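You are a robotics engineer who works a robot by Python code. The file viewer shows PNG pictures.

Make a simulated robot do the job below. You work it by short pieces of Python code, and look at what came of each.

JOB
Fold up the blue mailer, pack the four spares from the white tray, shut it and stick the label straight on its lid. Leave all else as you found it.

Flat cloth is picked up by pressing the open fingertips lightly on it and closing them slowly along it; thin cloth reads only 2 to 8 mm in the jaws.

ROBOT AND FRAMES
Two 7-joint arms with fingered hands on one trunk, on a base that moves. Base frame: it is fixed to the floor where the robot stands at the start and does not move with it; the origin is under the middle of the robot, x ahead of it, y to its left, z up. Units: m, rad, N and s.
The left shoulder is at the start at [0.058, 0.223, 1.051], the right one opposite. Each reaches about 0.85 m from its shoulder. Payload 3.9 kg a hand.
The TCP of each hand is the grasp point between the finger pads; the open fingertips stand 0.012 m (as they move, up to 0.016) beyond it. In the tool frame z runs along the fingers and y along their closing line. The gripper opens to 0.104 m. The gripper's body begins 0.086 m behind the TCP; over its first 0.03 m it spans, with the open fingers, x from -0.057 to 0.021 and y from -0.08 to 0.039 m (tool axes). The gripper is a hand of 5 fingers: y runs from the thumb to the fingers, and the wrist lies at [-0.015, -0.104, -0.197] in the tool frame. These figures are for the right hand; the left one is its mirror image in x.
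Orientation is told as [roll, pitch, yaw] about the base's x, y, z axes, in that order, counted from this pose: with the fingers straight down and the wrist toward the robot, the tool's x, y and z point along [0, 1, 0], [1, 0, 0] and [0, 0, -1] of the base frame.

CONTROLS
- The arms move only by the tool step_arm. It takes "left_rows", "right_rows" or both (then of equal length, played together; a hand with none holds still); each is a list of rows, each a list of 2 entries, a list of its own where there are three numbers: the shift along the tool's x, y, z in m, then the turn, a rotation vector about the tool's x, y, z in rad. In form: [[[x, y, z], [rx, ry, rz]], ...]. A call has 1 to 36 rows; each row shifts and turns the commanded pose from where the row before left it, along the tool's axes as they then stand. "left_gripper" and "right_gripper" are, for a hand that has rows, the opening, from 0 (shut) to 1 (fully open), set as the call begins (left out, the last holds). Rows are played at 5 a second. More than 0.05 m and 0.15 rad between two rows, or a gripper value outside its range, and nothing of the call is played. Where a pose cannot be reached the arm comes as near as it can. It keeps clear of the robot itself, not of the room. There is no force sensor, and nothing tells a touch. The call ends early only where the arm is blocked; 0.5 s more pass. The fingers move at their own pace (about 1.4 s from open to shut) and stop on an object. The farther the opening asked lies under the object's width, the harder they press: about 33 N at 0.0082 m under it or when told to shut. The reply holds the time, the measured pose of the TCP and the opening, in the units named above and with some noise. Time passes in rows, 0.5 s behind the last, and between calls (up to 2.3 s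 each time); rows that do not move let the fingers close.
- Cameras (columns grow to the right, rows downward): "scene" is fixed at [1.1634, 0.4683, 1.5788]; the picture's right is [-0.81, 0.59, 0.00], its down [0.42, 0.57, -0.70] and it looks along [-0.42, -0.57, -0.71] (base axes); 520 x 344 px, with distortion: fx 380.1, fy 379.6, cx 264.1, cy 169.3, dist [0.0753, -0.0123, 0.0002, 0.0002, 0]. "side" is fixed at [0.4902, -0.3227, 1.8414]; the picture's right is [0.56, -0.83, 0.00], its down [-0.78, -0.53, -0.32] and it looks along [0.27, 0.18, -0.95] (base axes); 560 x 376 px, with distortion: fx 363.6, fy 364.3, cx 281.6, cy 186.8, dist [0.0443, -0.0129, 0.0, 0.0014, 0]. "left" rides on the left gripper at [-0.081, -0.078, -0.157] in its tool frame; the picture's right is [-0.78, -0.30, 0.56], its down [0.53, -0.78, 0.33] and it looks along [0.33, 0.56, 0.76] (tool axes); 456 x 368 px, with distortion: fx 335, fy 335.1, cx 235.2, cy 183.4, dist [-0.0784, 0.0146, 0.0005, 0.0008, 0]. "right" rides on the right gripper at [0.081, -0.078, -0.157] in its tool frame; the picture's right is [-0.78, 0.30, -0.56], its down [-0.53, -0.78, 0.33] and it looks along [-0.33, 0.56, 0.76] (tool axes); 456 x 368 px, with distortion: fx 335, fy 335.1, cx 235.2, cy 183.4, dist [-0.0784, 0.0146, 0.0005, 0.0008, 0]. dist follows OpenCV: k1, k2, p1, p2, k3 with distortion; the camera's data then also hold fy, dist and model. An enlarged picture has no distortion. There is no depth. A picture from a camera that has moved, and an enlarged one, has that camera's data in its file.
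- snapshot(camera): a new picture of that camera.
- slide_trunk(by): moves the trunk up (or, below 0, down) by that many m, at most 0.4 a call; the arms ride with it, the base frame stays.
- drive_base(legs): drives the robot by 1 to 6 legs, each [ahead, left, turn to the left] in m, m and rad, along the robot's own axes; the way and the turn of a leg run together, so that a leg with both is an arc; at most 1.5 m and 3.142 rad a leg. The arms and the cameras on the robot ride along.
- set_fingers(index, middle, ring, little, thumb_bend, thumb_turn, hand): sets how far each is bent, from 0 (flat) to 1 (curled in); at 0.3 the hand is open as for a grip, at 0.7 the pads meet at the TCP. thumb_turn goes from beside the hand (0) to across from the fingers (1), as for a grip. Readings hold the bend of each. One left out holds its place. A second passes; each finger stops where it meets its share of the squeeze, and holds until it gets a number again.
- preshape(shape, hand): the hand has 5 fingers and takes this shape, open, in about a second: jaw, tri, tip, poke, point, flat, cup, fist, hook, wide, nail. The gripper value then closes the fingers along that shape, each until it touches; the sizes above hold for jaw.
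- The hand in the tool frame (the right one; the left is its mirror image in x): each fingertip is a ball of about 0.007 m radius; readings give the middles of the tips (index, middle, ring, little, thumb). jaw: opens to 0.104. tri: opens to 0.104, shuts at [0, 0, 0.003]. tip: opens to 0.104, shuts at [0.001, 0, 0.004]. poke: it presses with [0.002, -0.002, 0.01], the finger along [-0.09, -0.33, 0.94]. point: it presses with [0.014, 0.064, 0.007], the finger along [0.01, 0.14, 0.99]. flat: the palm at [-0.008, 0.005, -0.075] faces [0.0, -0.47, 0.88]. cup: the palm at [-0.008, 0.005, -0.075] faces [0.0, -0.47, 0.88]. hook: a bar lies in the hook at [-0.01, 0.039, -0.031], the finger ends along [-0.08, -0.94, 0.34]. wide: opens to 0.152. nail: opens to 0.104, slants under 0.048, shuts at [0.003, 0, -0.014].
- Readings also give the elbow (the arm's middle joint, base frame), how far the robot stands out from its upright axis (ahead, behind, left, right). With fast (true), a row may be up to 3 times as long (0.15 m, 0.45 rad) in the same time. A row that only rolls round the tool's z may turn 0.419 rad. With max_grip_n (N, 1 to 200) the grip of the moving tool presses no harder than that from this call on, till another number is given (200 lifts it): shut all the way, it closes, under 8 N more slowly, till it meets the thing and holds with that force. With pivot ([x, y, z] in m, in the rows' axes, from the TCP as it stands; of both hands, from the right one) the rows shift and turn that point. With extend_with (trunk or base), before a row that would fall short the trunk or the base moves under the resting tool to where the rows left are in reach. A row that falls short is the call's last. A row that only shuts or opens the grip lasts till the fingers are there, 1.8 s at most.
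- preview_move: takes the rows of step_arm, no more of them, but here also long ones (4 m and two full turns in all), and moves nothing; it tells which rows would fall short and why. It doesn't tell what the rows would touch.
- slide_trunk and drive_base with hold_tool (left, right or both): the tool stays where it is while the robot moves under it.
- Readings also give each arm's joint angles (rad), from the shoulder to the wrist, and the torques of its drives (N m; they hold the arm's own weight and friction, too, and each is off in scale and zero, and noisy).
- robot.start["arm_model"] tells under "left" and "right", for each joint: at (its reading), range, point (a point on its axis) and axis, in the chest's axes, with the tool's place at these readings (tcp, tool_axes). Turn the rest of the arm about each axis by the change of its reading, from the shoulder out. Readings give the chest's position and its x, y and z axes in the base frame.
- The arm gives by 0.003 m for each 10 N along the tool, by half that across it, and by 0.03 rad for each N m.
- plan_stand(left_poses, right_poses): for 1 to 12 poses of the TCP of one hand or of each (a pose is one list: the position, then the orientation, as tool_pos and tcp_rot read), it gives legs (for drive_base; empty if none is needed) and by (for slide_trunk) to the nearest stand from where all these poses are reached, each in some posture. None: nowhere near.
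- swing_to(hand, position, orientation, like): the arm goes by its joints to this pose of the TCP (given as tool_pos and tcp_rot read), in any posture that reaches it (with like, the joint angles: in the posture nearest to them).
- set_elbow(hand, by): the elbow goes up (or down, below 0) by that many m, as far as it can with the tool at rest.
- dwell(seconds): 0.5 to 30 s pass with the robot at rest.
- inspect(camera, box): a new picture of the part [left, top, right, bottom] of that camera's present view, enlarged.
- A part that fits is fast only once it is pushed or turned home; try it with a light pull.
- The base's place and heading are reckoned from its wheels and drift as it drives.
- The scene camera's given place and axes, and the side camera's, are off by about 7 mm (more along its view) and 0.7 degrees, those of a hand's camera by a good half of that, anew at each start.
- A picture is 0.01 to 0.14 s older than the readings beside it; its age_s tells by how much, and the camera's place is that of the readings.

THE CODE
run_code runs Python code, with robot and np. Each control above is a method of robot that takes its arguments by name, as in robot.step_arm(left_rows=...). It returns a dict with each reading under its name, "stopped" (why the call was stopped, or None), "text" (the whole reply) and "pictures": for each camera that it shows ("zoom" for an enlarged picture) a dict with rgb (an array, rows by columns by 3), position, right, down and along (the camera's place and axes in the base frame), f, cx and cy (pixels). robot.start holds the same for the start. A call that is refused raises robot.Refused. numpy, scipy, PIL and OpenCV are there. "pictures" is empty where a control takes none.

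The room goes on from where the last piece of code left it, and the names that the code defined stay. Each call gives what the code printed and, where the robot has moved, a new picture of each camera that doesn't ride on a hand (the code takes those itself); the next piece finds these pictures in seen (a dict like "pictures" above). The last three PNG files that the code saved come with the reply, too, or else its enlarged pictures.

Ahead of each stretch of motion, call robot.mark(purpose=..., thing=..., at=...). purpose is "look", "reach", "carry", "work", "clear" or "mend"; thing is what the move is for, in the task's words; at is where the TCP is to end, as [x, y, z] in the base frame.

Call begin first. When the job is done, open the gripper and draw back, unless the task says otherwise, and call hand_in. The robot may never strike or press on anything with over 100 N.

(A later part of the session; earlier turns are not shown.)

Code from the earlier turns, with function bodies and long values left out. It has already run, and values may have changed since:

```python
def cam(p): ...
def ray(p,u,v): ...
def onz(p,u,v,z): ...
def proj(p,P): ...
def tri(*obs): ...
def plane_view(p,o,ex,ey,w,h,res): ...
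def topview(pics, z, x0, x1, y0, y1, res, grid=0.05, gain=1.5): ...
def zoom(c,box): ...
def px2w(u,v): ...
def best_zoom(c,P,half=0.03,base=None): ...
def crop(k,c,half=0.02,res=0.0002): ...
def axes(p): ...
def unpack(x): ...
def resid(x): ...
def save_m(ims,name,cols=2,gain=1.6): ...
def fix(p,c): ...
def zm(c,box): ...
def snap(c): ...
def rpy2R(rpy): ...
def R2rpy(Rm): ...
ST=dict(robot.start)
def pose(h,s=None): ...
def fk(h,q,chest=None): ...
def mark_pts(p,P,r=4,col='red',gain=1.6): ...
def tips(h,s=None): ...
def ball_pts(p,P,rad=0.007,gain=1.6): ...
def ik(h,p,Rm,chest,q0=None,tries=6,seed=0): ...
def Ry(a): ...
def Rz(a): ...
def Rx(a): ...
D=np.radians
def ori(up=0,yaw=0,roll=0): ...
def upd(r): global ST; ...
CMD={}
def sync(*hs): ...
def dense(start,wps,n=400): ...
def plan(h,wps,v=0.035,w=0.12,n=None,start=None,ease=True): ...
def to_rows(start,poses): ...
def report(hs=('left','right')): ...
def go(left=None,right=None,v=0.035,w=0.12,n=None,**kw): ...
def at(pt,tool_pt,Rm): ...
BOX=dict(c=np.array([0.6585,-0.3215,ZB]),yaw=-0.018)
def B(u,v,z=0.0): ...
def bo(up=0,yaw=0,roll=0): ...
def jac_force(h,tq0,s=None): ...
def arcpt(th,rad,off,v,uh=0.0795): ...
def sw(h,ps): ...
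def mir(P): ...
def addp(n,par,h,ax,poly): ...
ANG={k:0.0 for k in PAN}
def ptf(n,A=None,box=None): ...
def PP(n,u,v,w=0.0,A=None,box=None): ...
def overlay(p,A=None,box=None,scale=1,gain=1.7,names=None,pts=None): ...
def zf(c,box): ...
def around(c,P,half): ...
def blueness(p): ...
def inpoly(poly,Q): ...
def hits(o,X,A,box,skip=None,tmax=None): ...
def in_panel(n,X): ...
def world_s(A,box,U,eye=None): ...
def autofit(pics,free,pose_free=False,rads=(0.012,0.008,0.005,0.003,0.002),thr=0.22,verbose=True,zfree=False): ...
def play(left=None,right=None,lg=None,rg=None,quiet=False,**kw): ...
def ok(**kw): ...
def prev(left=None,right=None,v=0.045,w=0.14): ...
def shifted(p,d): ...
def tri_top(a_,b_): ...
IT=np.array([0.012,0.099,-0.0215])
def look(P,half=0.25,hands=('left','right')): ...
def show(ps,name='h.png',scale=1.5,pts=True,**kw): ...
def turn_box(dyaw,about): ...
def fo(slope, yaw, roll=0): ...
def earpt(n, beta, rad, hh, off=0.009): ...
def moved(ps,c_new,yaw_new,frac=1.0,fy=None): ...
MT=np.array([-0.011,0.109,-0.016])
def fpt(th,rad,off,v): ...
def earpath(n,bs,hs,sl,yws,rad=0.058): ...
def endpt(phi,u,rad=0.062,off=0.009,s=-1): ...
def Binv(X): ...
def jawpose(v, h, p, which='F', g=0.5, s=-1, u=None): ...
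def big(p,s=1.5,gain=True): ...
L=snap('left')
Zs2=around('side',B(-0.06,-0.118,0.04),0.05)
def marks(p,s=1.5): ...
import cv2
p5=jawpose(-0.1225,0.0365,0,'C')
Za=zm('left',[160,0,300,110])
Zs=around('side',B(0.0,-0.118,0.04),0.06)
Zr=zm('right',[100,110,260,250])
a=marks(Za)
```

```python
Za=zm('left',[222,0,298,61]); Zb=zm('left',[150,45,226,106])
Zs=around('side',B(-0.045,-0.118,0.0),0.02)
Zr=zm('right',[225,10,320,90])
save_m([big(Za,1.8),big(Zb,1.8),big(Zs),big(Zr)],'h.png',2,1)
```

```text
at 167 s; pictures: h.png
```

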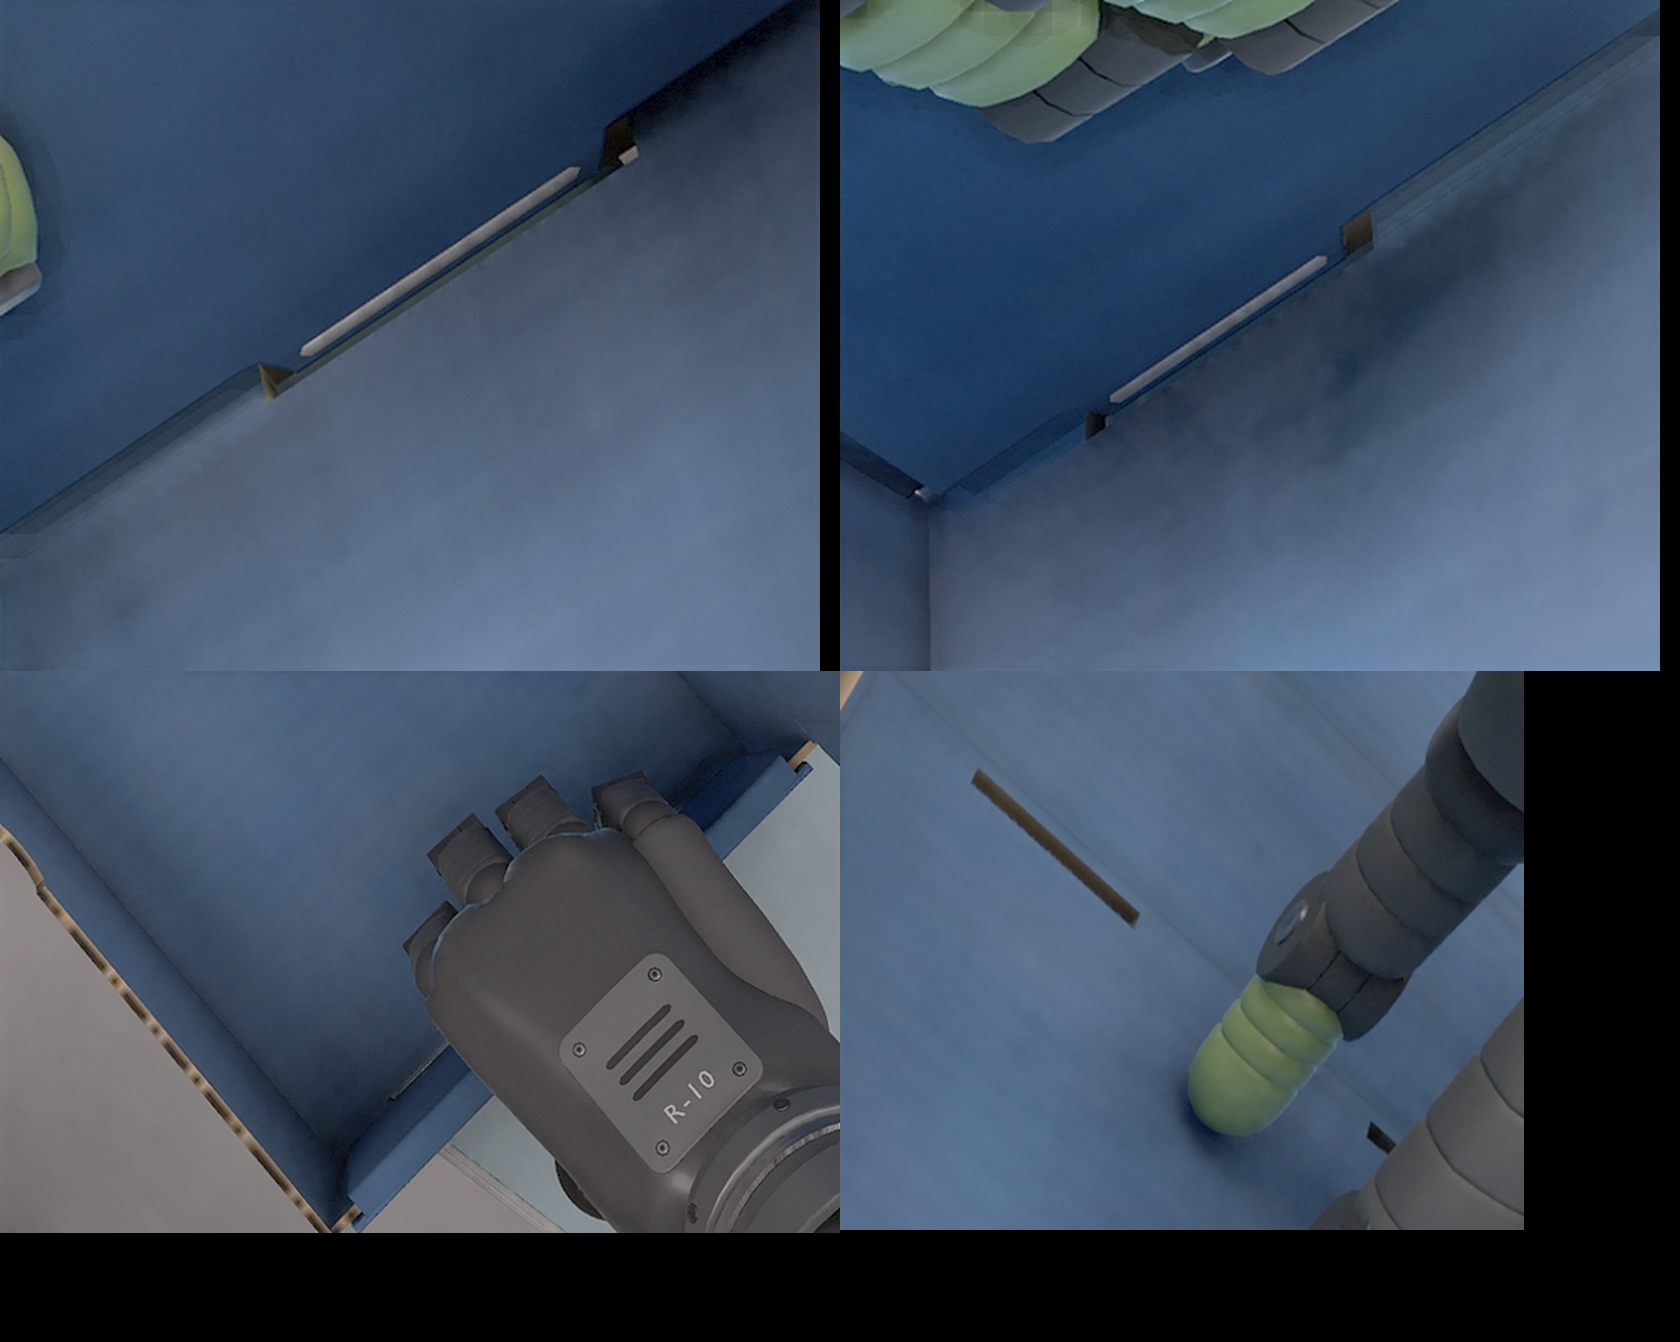

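```python
def desc(w,it=IT):
    p,R=w; X=Binv(p+R@it); d=Rz(-BOX['yaw'])@R@(ori(41,0).T@np.array([1,0,0]))
    return np.round(X,3), round(np.degrees(np.arcsin(-d[2]))), round(np.degrees(np.arctan2(d[1],d[0])))
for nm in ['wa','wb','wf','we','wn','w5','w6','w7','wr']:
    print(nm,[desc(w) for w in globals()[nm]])
print(IT,MT, ST['left_shape'])
```

```text
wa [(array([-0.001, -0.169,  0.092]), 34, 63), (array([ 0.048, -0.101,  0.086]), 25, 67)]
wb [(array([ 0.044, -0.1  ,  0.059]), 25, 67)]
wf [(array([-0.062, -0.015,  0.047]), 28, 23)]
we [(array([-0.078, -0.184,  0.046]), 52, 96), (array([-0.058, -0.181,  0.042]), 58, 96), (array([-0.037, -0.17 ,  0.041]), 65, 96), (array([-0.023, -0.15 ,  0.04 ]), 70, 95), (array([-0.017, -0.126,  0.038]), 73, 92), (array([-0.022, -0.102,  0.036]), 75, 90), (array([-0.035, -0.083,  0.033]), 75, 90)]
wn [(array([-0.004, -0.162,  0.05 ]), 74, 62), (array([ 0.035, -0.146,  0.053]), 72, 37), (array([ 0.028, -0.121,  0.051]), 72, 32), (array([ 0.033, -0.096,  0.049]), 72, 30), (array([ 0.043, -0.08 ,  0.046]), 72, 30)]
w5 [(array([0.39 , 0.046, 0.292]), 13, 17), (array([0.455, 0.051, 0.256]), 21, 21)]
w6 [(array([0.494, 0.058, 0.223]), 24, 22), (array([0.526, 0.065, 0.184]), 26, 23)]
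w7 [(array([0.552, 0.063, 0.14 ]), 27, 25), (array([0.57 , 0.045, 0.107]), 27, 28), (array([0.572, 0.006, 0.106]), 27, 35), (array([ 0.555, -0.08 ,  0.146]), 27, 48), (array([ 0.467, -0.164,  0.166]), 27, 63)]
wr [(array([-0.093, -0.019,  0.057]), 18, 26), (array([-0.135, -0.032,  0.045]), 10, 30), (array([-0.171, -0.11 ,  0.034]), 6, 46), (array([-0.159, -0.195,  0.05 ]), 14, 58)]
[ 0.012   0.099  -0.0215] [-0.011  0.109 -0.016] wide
at 167 s; pictures: none, as the robot has not moved
```

```python
ITL=IT*np.array([-1,1,1])
BOX['c']=BOX['c']+Rz(BOX['yaw'])@np.array([0,-0.002,0])
OLD=dict(c=BOX['c'].copy(),yaw=BOX['yaw'])
NEW=dict(c=np.array([0.505,-0.45,0.8495]),yaw=D(12))
def carry_pose(ps,b0,b1,dz=0.0):
    Rm=Rz(b1['yaw']-b0['yaw']); return (b1['c']+Rm@(ps[0]-b0['c'])+[0,0,dz],Rm@ps[1])
g0=(pose('right')[0].copy(),CMD['right'][1])
g1=carry_pose(g0,OLD,NEW,0.003)
Rmid=Rz(0.35*(NEW['yaw']-OLD['yaw']))@g0[1]
gm=(g0[0]+0.55*(g1[0]-g0[0])+[0,0,0.0015],Rmid)
print(g0[0],g1[0],sw('right',g1))
BOX.update(NEW)
lpre=at(B(-0.105,0.182,0.105),ITL,fo(50,-90))
BOX.update(OLD)
lup=[(CMD['left'][0]+[0,0,0.06],CMD['left'][1]),(CMD['left'][0]+[-0.015,0.0,0.125],CMD['left'][1])]
print(lpre[0],sw('left',lpre))
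print(ok(left=lup+[lpre]),ok(right=[gm,g1]))
```

```text
[ 0.4656 -0.4378  0.8861] [ 0.52021068 -0.57407978  0.8891    ] 0.6078465198863908
[ 0.35516322 -0.19237869  0.94875171] 0.3797576140788905
preview(9): ['every row is in reach']
preview(6): ['every row is in reach']
True True
at 167 s; pictures: scene, side
```

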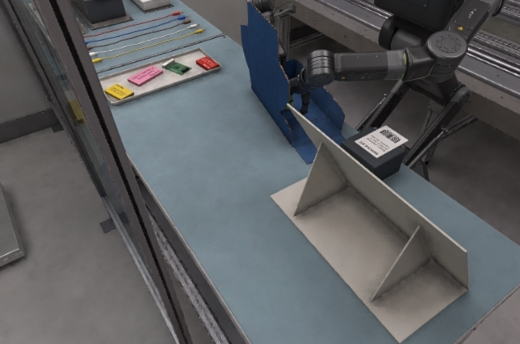

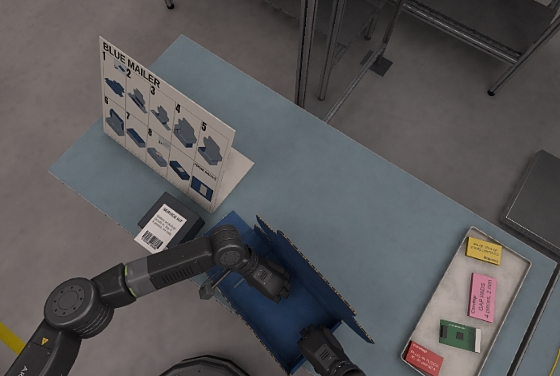

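```python
lup=[(CMD['left'][0]+[0,0.004,0.06],CMD['left'][1]),(CMD['left'][0]+[-0.02,0.025,0.125],CMD['left'][1]),(CMD['left'][0]+[-0.06,0.045,0.135],CMD['left'][1])]
robot.mark(purpose="clear",thing="floor of the mailer",at=list(map(float,lup[-1][0])))
CMD['right']=(CMD['right'][0],CMD['right'][1])
r=go(left=lup,v=0.035)
if not r['bad']:
    upd(robot.set_fingers(index=0,middle=1,ring=1,little=1,thumb_bend=0,thumb_turn=0,hand='left'))
    robot.mark(purpose="carry",thing="half-folded mailer",at=list(map(float,g1[0])))
    g2=(g1[0]-[0,0,0.003],g1[1])
    r=go(left=[lpre],right=[gm,g1,g2],v=0.016,w=0.06)
BOX.update(dict(c=NEW['c'].copy(),yaw=NEW['yaw']))
V=look(B(0,0.05,0.05),0.25,['left','right'])
show(V)
```

```text
left tcp [ 0.4639 -0.2155  0.9889] err mm [1.3 1.3 1.4] rot err [-0.001  0.002 -0.001] w 0.046 q [ 1.47  0.62 -1.25  1.44  1.88 -1.32 -0.8 ] elbow [0.26 0.08 1.13]
left tcp [ 0.3547 -0.1935  0.9491] err mm [-0.5 -1.1  0.3] rot err [-0.009  0.002 -0.002] w 0.1687 q [ 1.44  0.86 -1.36  2.    1.61 -1.21 -0.24] elbow [0.21 0.15 1.13]
right tcp [ 0.5217 -0.5745  0.8874] err mm [ 1.5 -0.4  1.3] rot err [0.002 0.002 0.002] w 0.0069 q [ 1.35  0.53 -1.15  0.69  1.86 -1.64 -1.66] elbow [ 0.25 -0.69  1.1 ]
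at 174 s; pictures: scene, side, h.png
```

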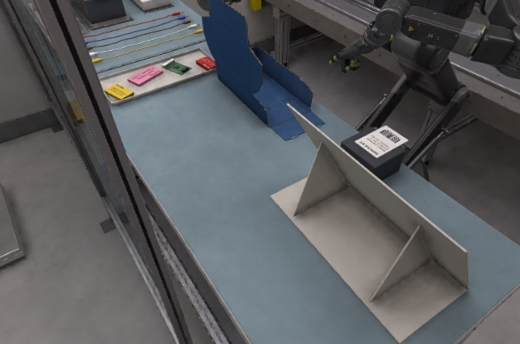

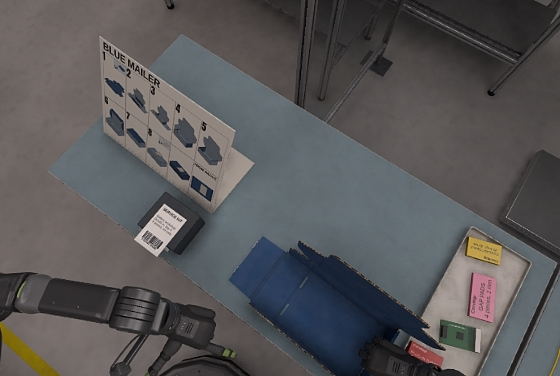

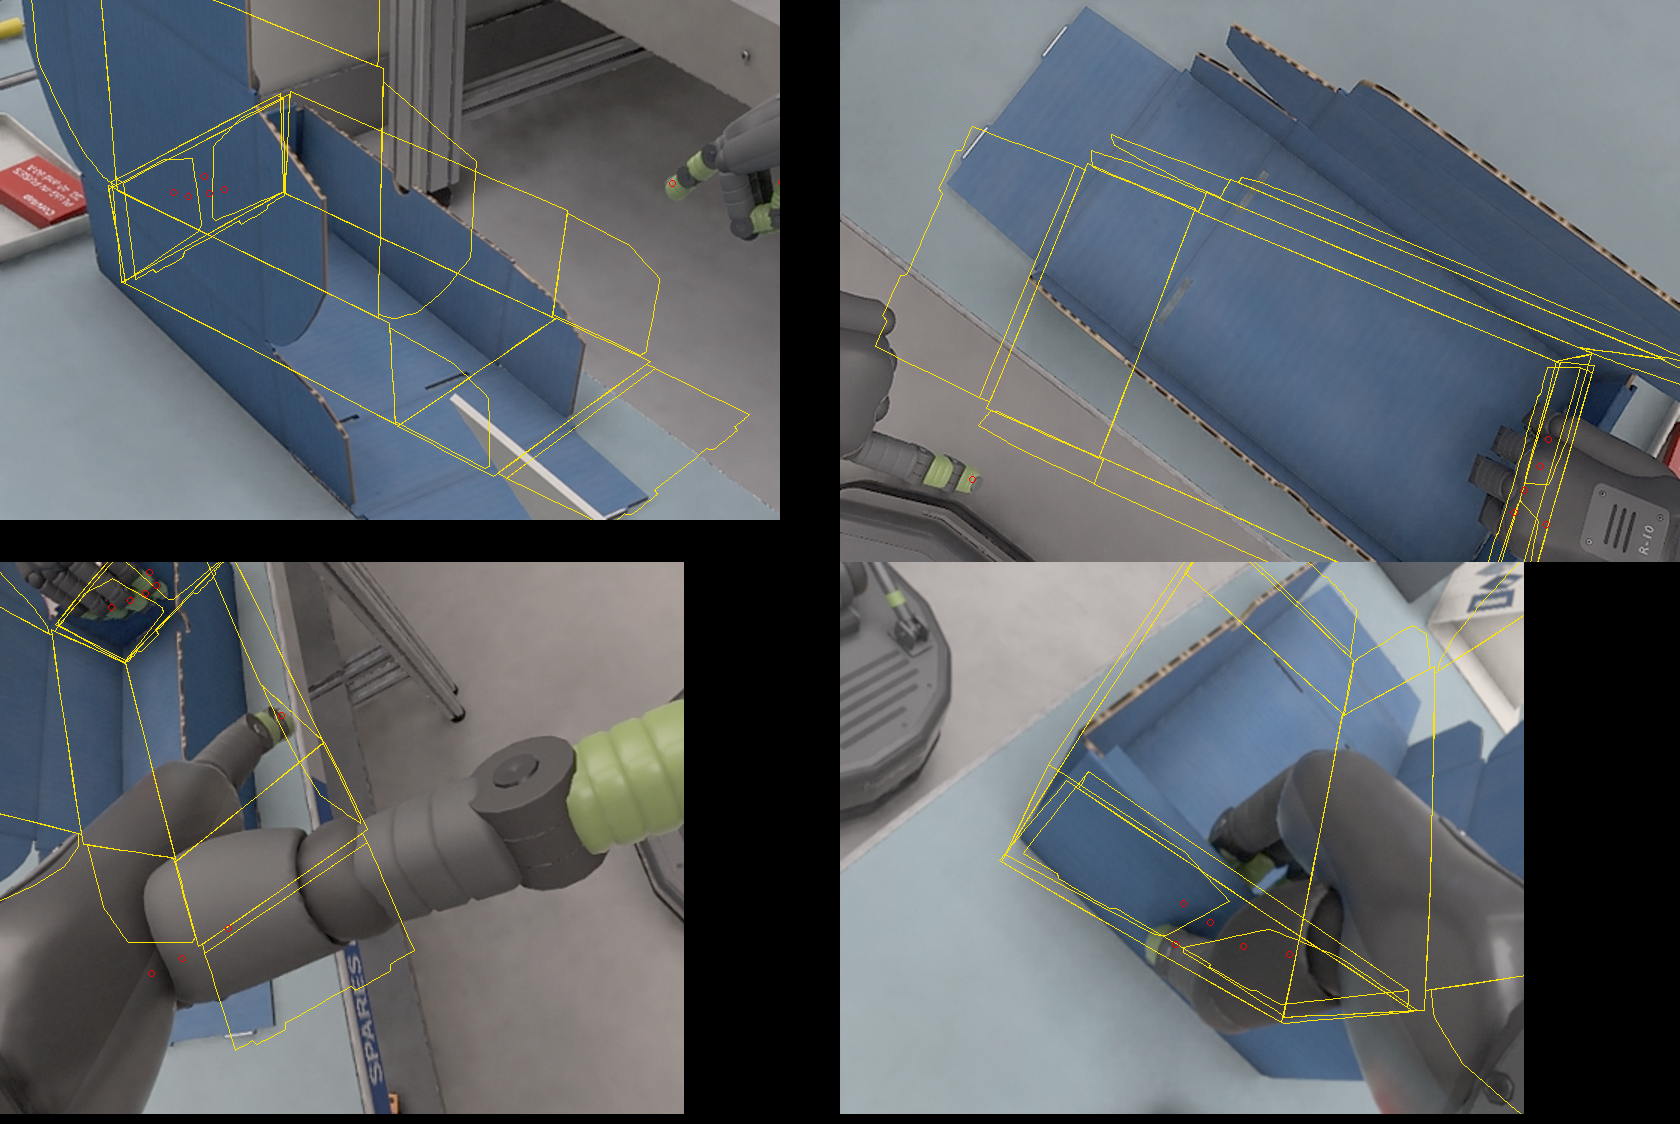

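```python
pv=np.r_[pose('right')[0][:2],0.8495]
turn_box(-14.5,pv)
autofit(V,['back','front','lid'],pose_free=True,rads=(0.015,0.012,0.008,0.005,0.003,0.002))
autofit(V,['back','front','lid','outR','feL','beL','dL','dR'],pose_free=True,rads=(0.004,0.003,0.002))
show(V); print(Binv(pose('right')[0]),np.degrees(BOX['yaw']),ST['right_fingertips'],ST['right_width'])
```

```text
fit {'back': (85.9, 40), 'front': (84.9, 90), 'lid': (4.0, 2)} box [ 0.5399 -0.4528  0.8495] -0.0496 n [179, 108, 73, 97] med mm 0.69
fit {'back': (86.2, 39), 'front': (84.9, 90), 'lid': (3.5, 2), 'outR': (90.3, 32), 'feL': (0.6, 15), 'beL': (-0.4, 39), 'dL': (-1.0, 35), 'dR': (-0.1, 18)} box [ 0.5399 -0.4527  0.8495] -0.0484 n [183, 108, 72, 97] med mm 0.64
[-0.01225823 -0.1224913   0.0379    ] -2.774915855820431 [[0.0027, 0.0113, 0.0036], [-0.0107, 0.0095, 0.0019], [-0.0268, 0.0058, -0.0019], [-0.0423, 0.0083, -0.0125], [0.0017, -0.0072, 0.0004]] 0.0069
at 174 s; pictures: h.png
```

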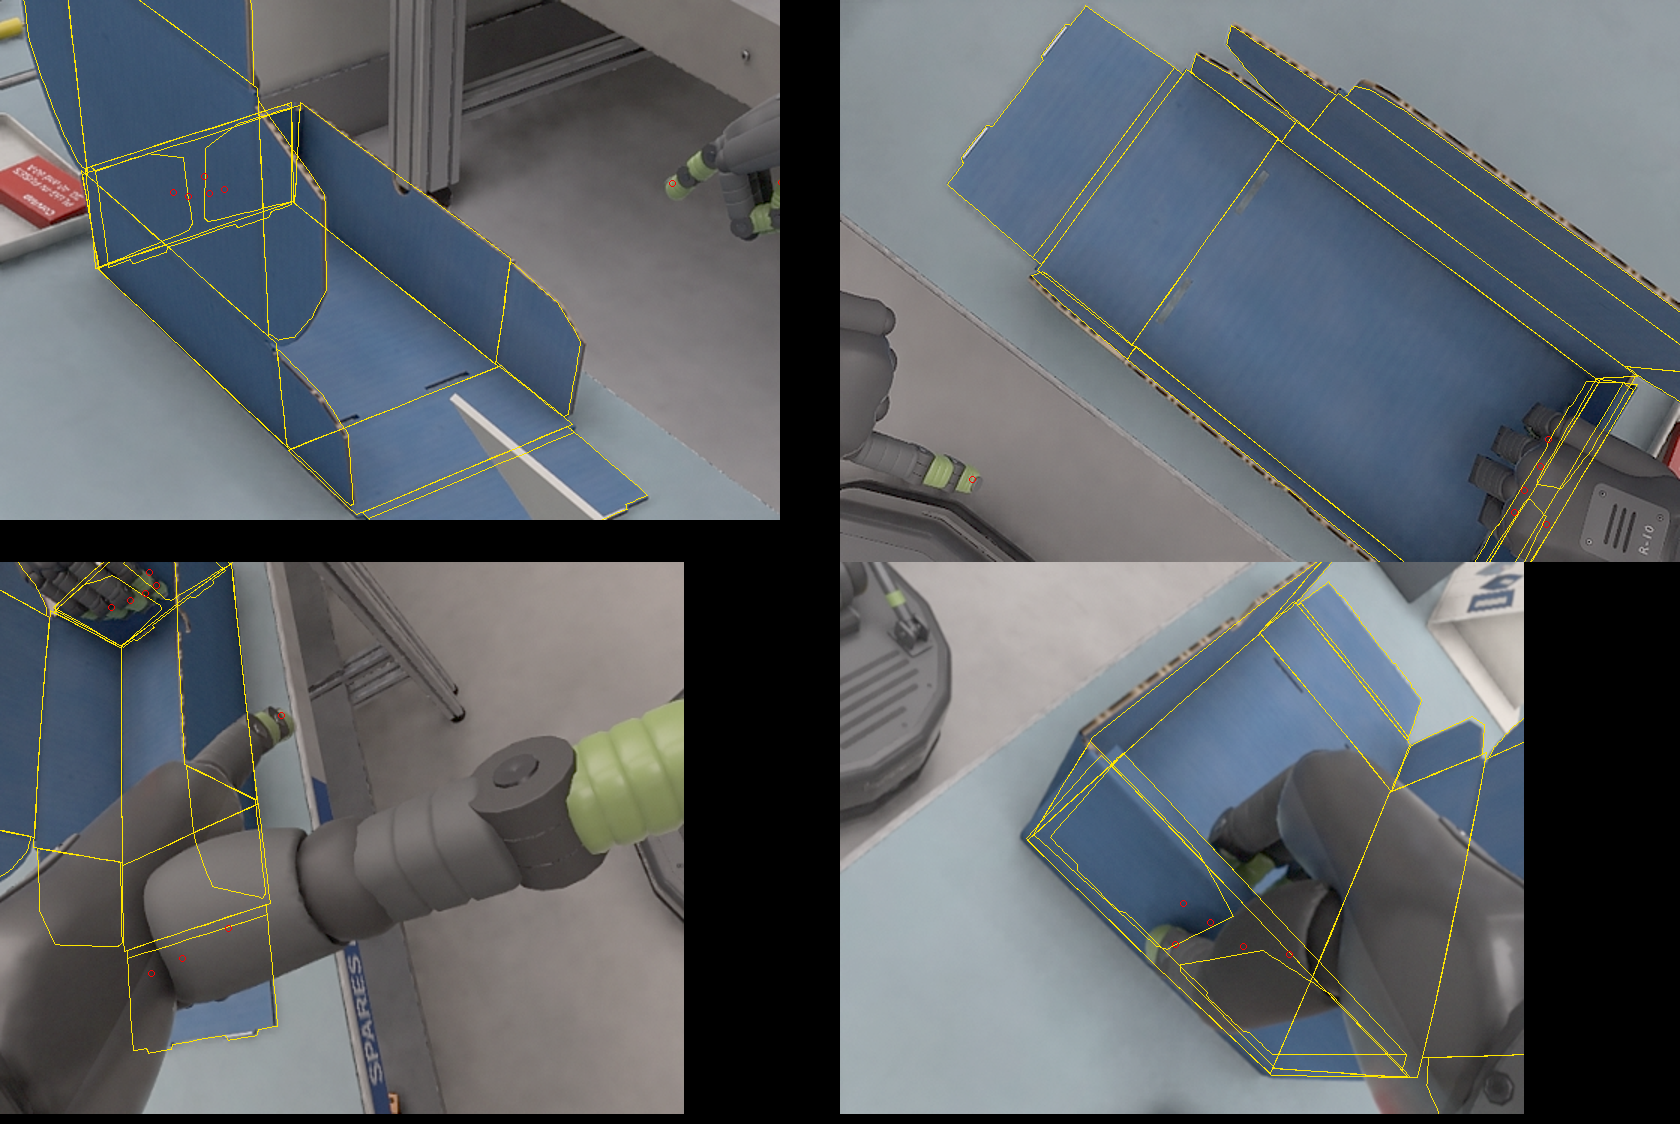

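```python
ANG.update(feL=0,beL=0,dL=0,dR=0,outR=90)
pv=np.r_[pose('right')[0][:2],0.8495]
B0=dict(c=BOX['c'].copy(),yaw=BOX['yaw'])
wa=[at(B(-0.075,0.125,0.108),ITL,fo(53,-88)),at(B(-0.060,0.105,0.085),ITL,fo(55,-87)),at(B(-0.062,0.10,0.044),ITL,fo(55,-86))]
wb=[]
for a in [0,5,10,15.8]:
    BOX.update(dict(c=B0['c'].copy(),yaw=B0['yaw'])); turn_box(a,pv)
    wb.append(at(B(-0.074,0.10,0.042),ITL,fo(55,-86-0.4*a)))
BOX.update(dict(c=B0['c'].copy(),yaw=B0['yaw']))
print([round(sw('left',w),3) for w in wa+wb])
if ok(left=wa+wb):
    robot.mark(purpose="reach",thing="front wall of the mailer",at=list(map(float,wa[-1][0])))
    r=go(left=wa,v=0.03)
    if not r['bad']:
        robot.mark(purpose="carry",thing="half-folded mailer",at=list(map(float,wb[-1][0])))
        r=go(left=wb,v=0.012)
turn_box(15,pv)
V=look(B(0,0.05,0.05),0.25,['left','right'])
autofit(V,['back','front','lid'],pose_free=True,rads=(0.012,0.008,0.005,0.003,0.002))
show(V); print(Binv(pose('right')[0]),np.degrees(BOX['yaw']),ST['right_fingertips'],ST['right_width'],B(-0.08,0.186))
```

```text
[np.float64(0.527), np.float64(0.543), np.float64(0.542), np.float64(0.53), np.float64(0.504), np.float64(0.48), np.float64(0.453)]
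preview(9): ['every row is in reach']
left tcp [ 0.492  -0.2483  0.8967] err mm [-0.6  0.1  0.1] rot err [-0.003 -0.    -0.001] w 0.1687 q [ 1.42  0.39 -1.39  1.22  1.64 -1.3  -0.75] elbow [0.28 0.02 1.11]
left tcp [ 0.4038 -0.2701  0.8949] err mm [-0.6 -0.2  0.3] rot err [-0.002 -0.003  0.004] w 0.1686 q [ 1.42  0.52 -1.46  1.69  1.48 -1.21 -0.22] elbow [0.27 0.06 1.11]
fit {'back': (86.4, 41), 'front': (85.8, 29), 'lid': (2.2, 2)} box [ 0.5082 -0.4556  0.8495] 0.2127 n [168, 65, 45, 45] med mm 0.61
[-0.01305958 -0.12142966  0.0384    ] 12.187494553906324 [[0.0085, 0.0089, 0.003], [-0.0113, 0.0089, 0.0022], [-0.0277, 0.0086, -0.0012], [-0.0418, 0.0101, -0.0134], [-0.0018, -0.009, 0.0017]] 0.0066 [ 0.39076636 -0.29063108  0.8495    ]
at 179 s; pictures: scene, side, h.png
```

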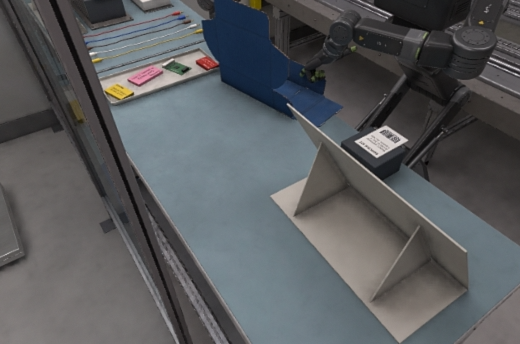

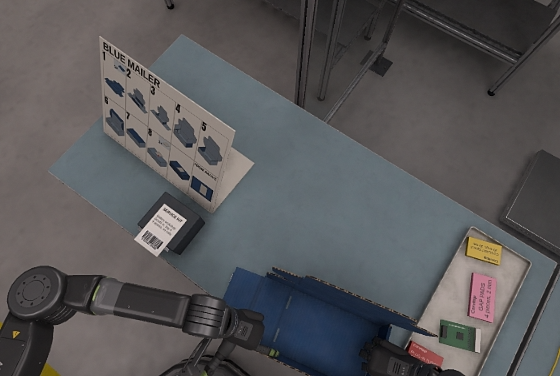

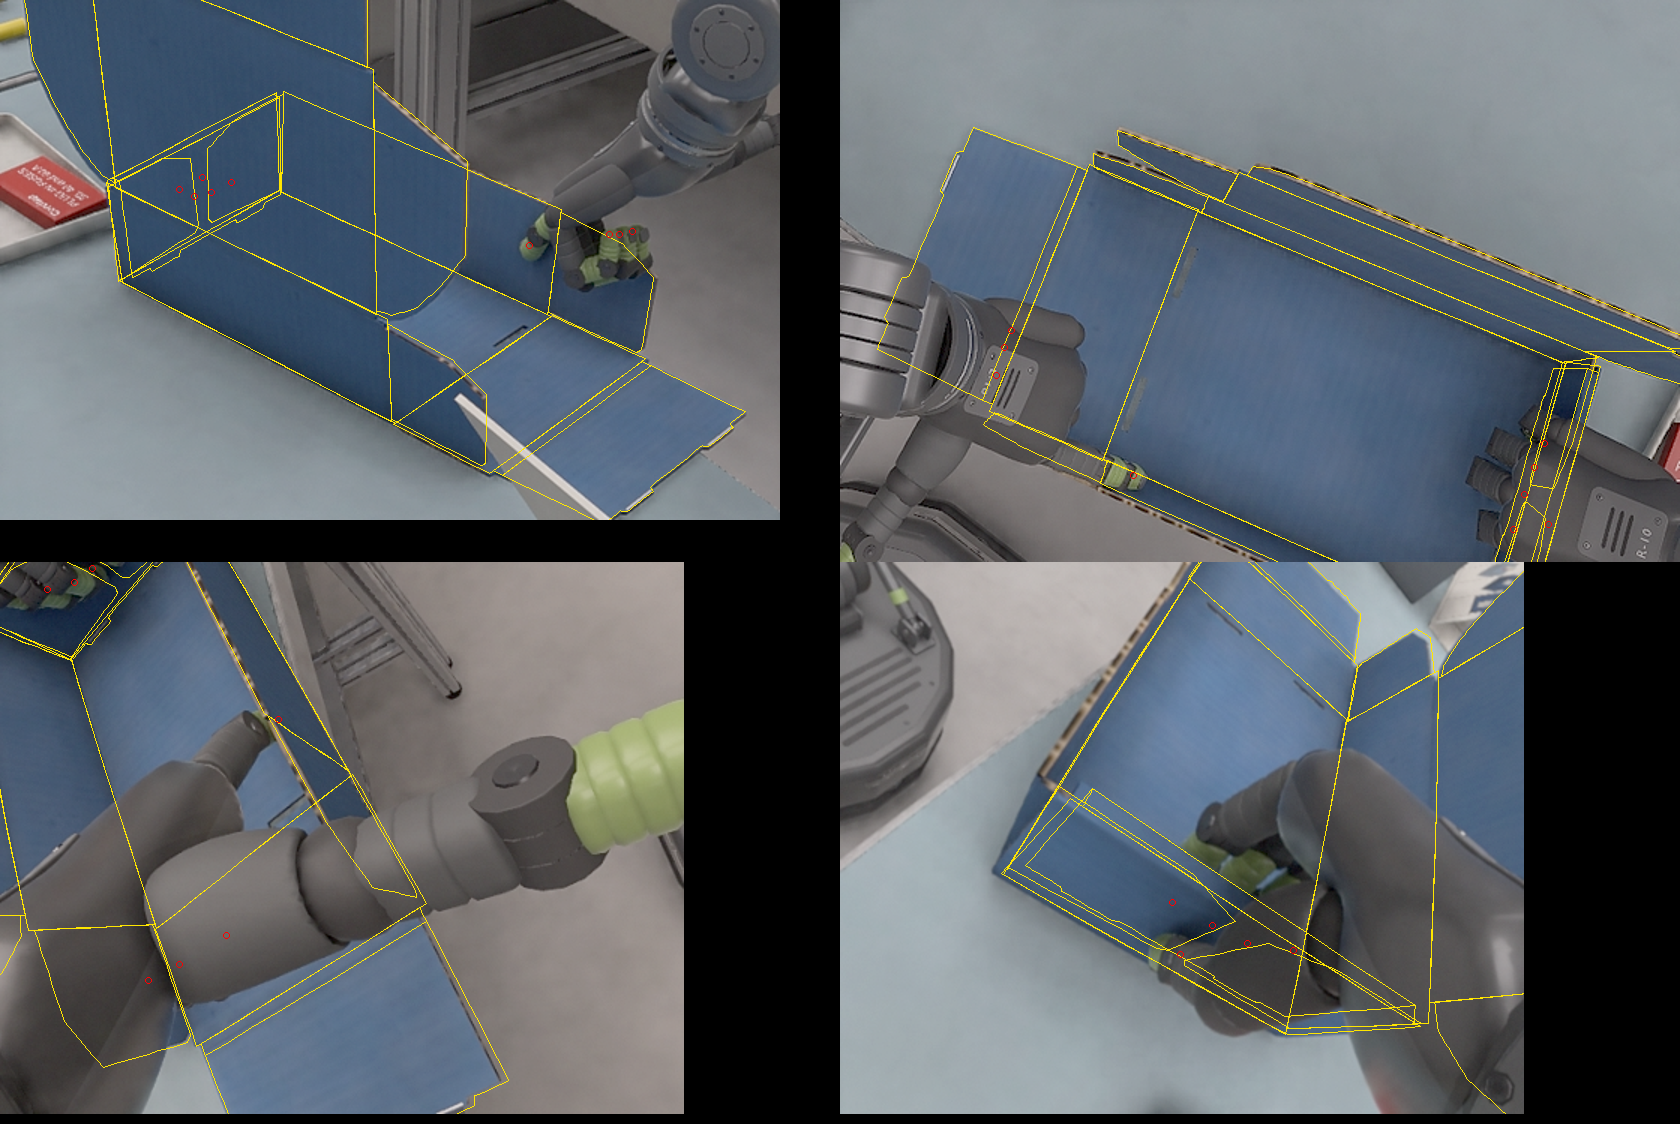

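```python
robot.mark(purpose="clear",thing="right end wall of the mailer",at=list(map(float,CMD['right'][0])))
r=play(right=[CMD['right']],rg=0.4)
Za=around('left',B(-0.02,-0.115,0.02),0.07); Zs=around('side',B(0.02,-0.118,0.04),0.06); R_=snap('right'); Zc=around('scene',B(0.0,-0.118,0.04),0.1)
save_m([marks(Za),marks(Zs),overlay(R_,scale=1.5),big(zm('left',[0,0,140,113]))],'h.png',2,1)
```

```text
right tcp [ 0.5204 -0.5755  0.8864] err mm [ 0.2 -1.4  0.3] rot err [-0.     0.002  0.002] w 0.0412 q [ 1.35  0.54 -1.15  0.71  1.86 -1.63 -1.66] elbow [ 0.25 -0.69  1.09]
at 181 s; pictures: scene, side, h.png
```

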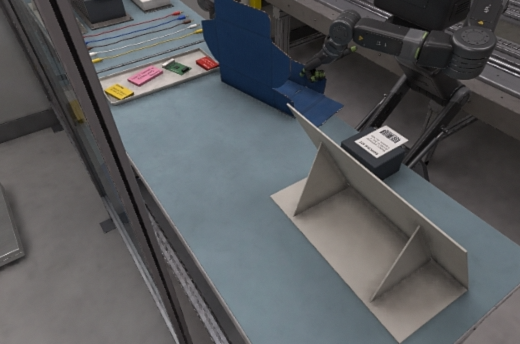

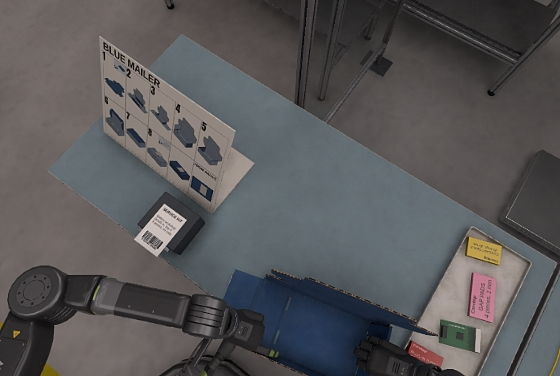

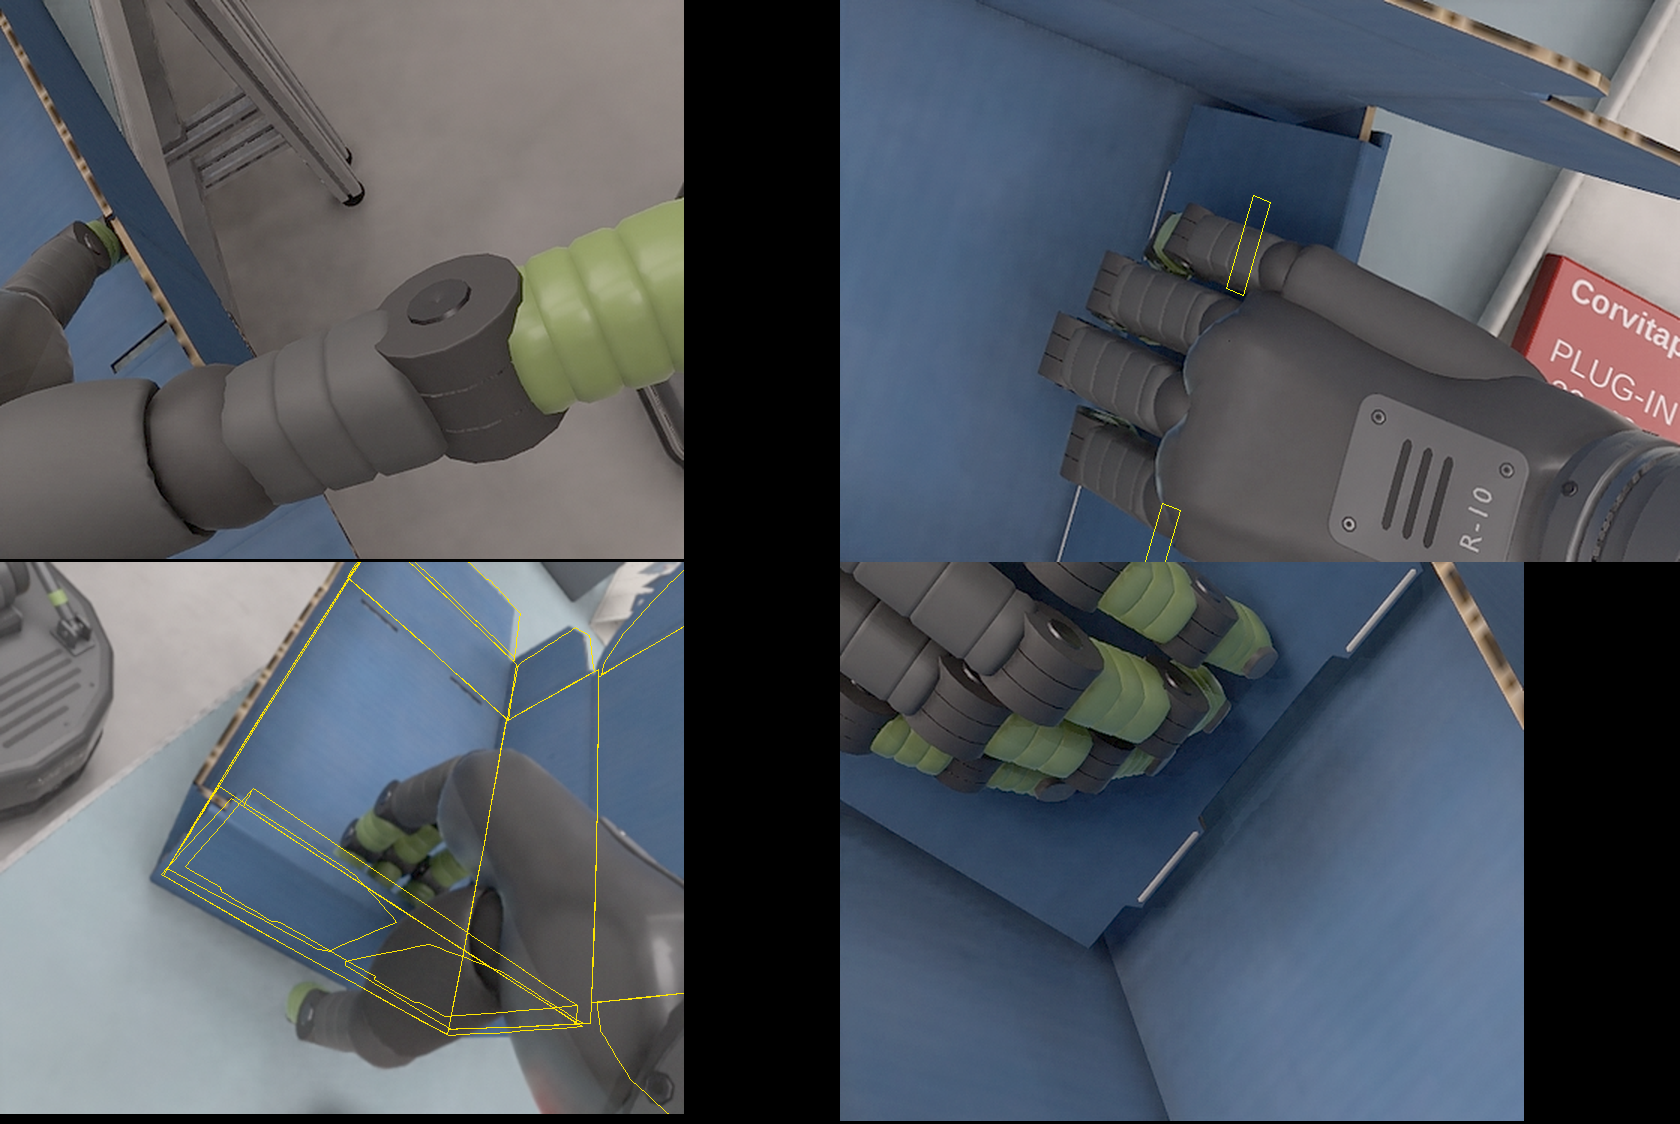

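```python
robot.mark(purpose="mend",thing="tabs of the right end wall",at=list(map(float,jawpose(-0.1215,0.027,-12,'C')[0])))
q1=jawpose(-0.1215,0.031,2,'C',u=-0.013)
r=play(right=[q1,q1,q1,q1],rg=0.0,max_grip_n=35)
Z0=zm('left',[40,10,140,91])
q2=jawpose(-0.1215,0.027,-12,'C',u=-0.013)
r=go(right=[q2],v=0.01,w=0.06)
print(ST['right_fingertips'])
Z1=zm('left',[40,10,140,91])
Zs=around('side',B(0.02,-0.118,0.04),0.06); R_=snap('right')
save_m([big(Z0,1.8),big(Z1,1.8),marks(Zs),overlay(R_,scale=1.5)],'h.png',2,1)
```

```text
right tcp [ 0.5215 -0.5798  0.8806] err mm [ 0.3 -2.7  0.1] rot err [-0.004 -0.001 -0.001] w 0.0237 q [ 1.34  0.53 -1.14  0.65  1.87 -1.65 -1.7 ] elbow [ 0.26 -0.68  1.09]
right tcp [ 0.521  -0.5765  0.877 ] err mm [-0.2  0.6  0.5] rot err [0.004 0.005 0.003] w 0.0168 q [ 1.38  0.57 -1.27  0.88  1.75 -1.55 -1.53] elbow [ 0.25 -0.69  1.1 ]
[[0.0047, 0.0166, 0.0022], [-0.0108, 0.0177, 0.0015], [-0.0281, 0.0182, -0.0011], [-0.0414, 0.0182, -0.0118], [0.0015, -0.0007, -0.0001]]
at 184 s; pictures: scene, side, h.png
```

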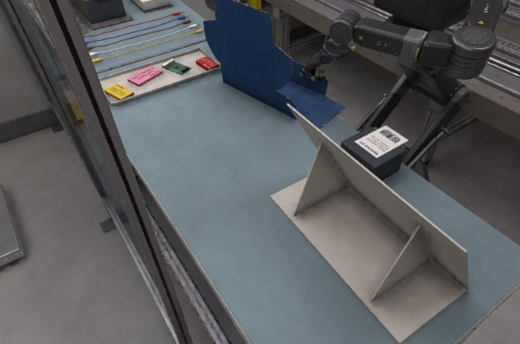

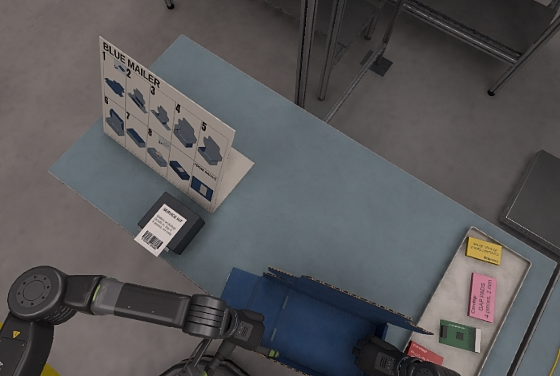

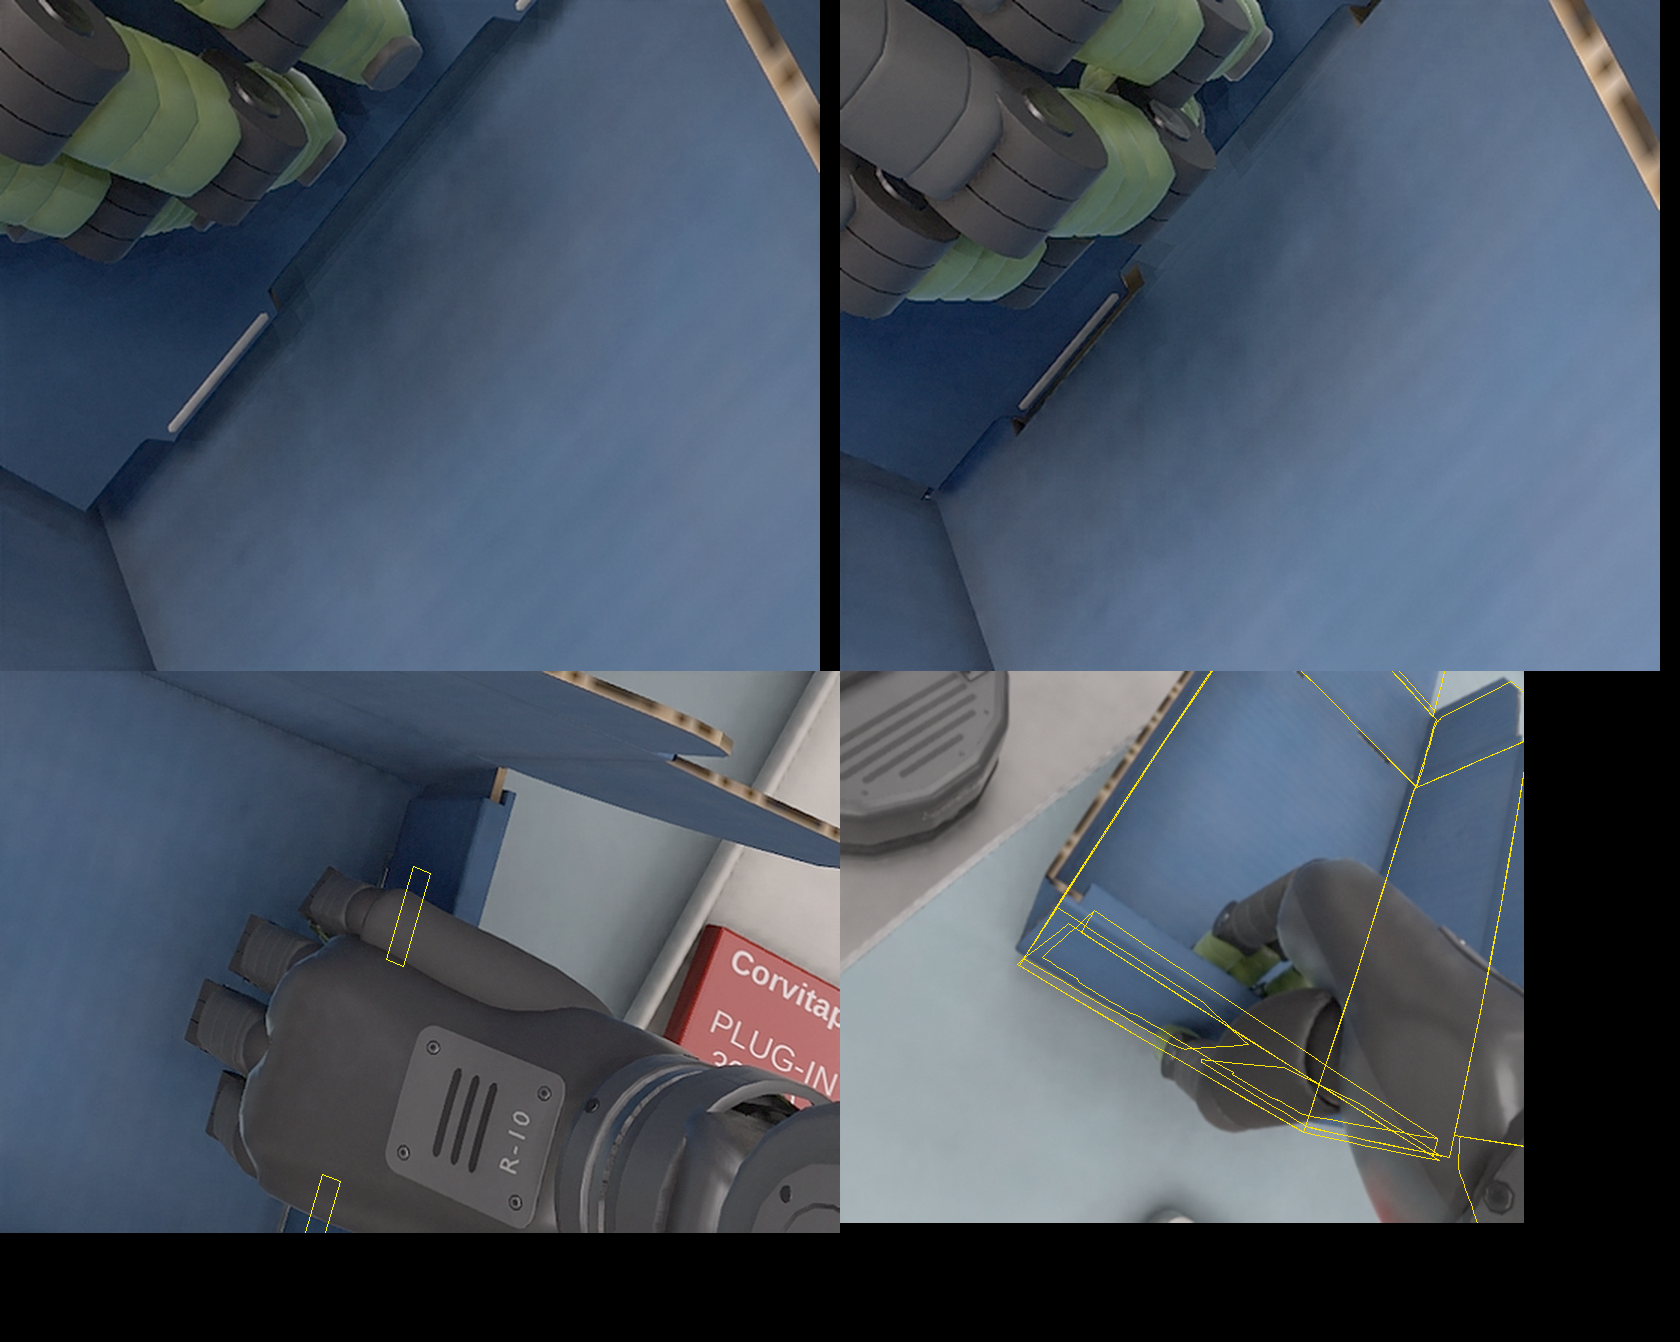

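```python
def wrench(h,t0):
    q=ST[h+'_joint angles']; p,Rm,pts,axs=fk(h,q)
    Jv=np.array([np.cross(a,p-x) for a,x in zip(axs,pts)])
    return np.linalg.lstsq(Jv,np.array(ST[h+'_joint torques'])-t0,rcond=None)[0]
t0=np.array(ST['right_joint torques'])
robot.mark(purpose="mend",thing="tabs of the right end wall",at=list(map(float,CMD['right'][0]-[0,0,0.004])))
q3=(CMD['right'][0]-[0,0,0.016],CMD['right'][1])
r=go(right=[q3],v=0.005)
print(ST['right_fingertips'],'force',wrench('right',t0).round(1))
Z2=zm('left',[40,10,140,91]); Z3=zm('left',[75,0,151,61])
Zs=around('side',B(0.02,-0.118,0.04),0.06); R_=zm('right',[110,100,270,230])
save_m([big(Z2,1.8),big(Z3,1.8),marks(Zs),big(R_)],'h.png',2,1)
```

```text
right tcp [ 0.5216 -0.5769  0.8751] err mm [ 0.4  0.2 14.6] rot err [ 0.011 -0.007  0.003] w 0.0169 q [ 1.37  0.56 -1.26  0.85  1.75 -1.54 -1.55] elbow [ 0.25 -0.69  1.1 ]
[[0.0073, 0.016, 0.0023], [-0.0117, 0.0173, 0.0011], [-0.0274, 0.0168, -0.0006], [-0.0426, 0.0171, -0.0122], [0.002, -0.0017, -0.0002]] force [ -1.6   3.6 -31.7]
at 186 s; pictures: scene, side, h.png
```

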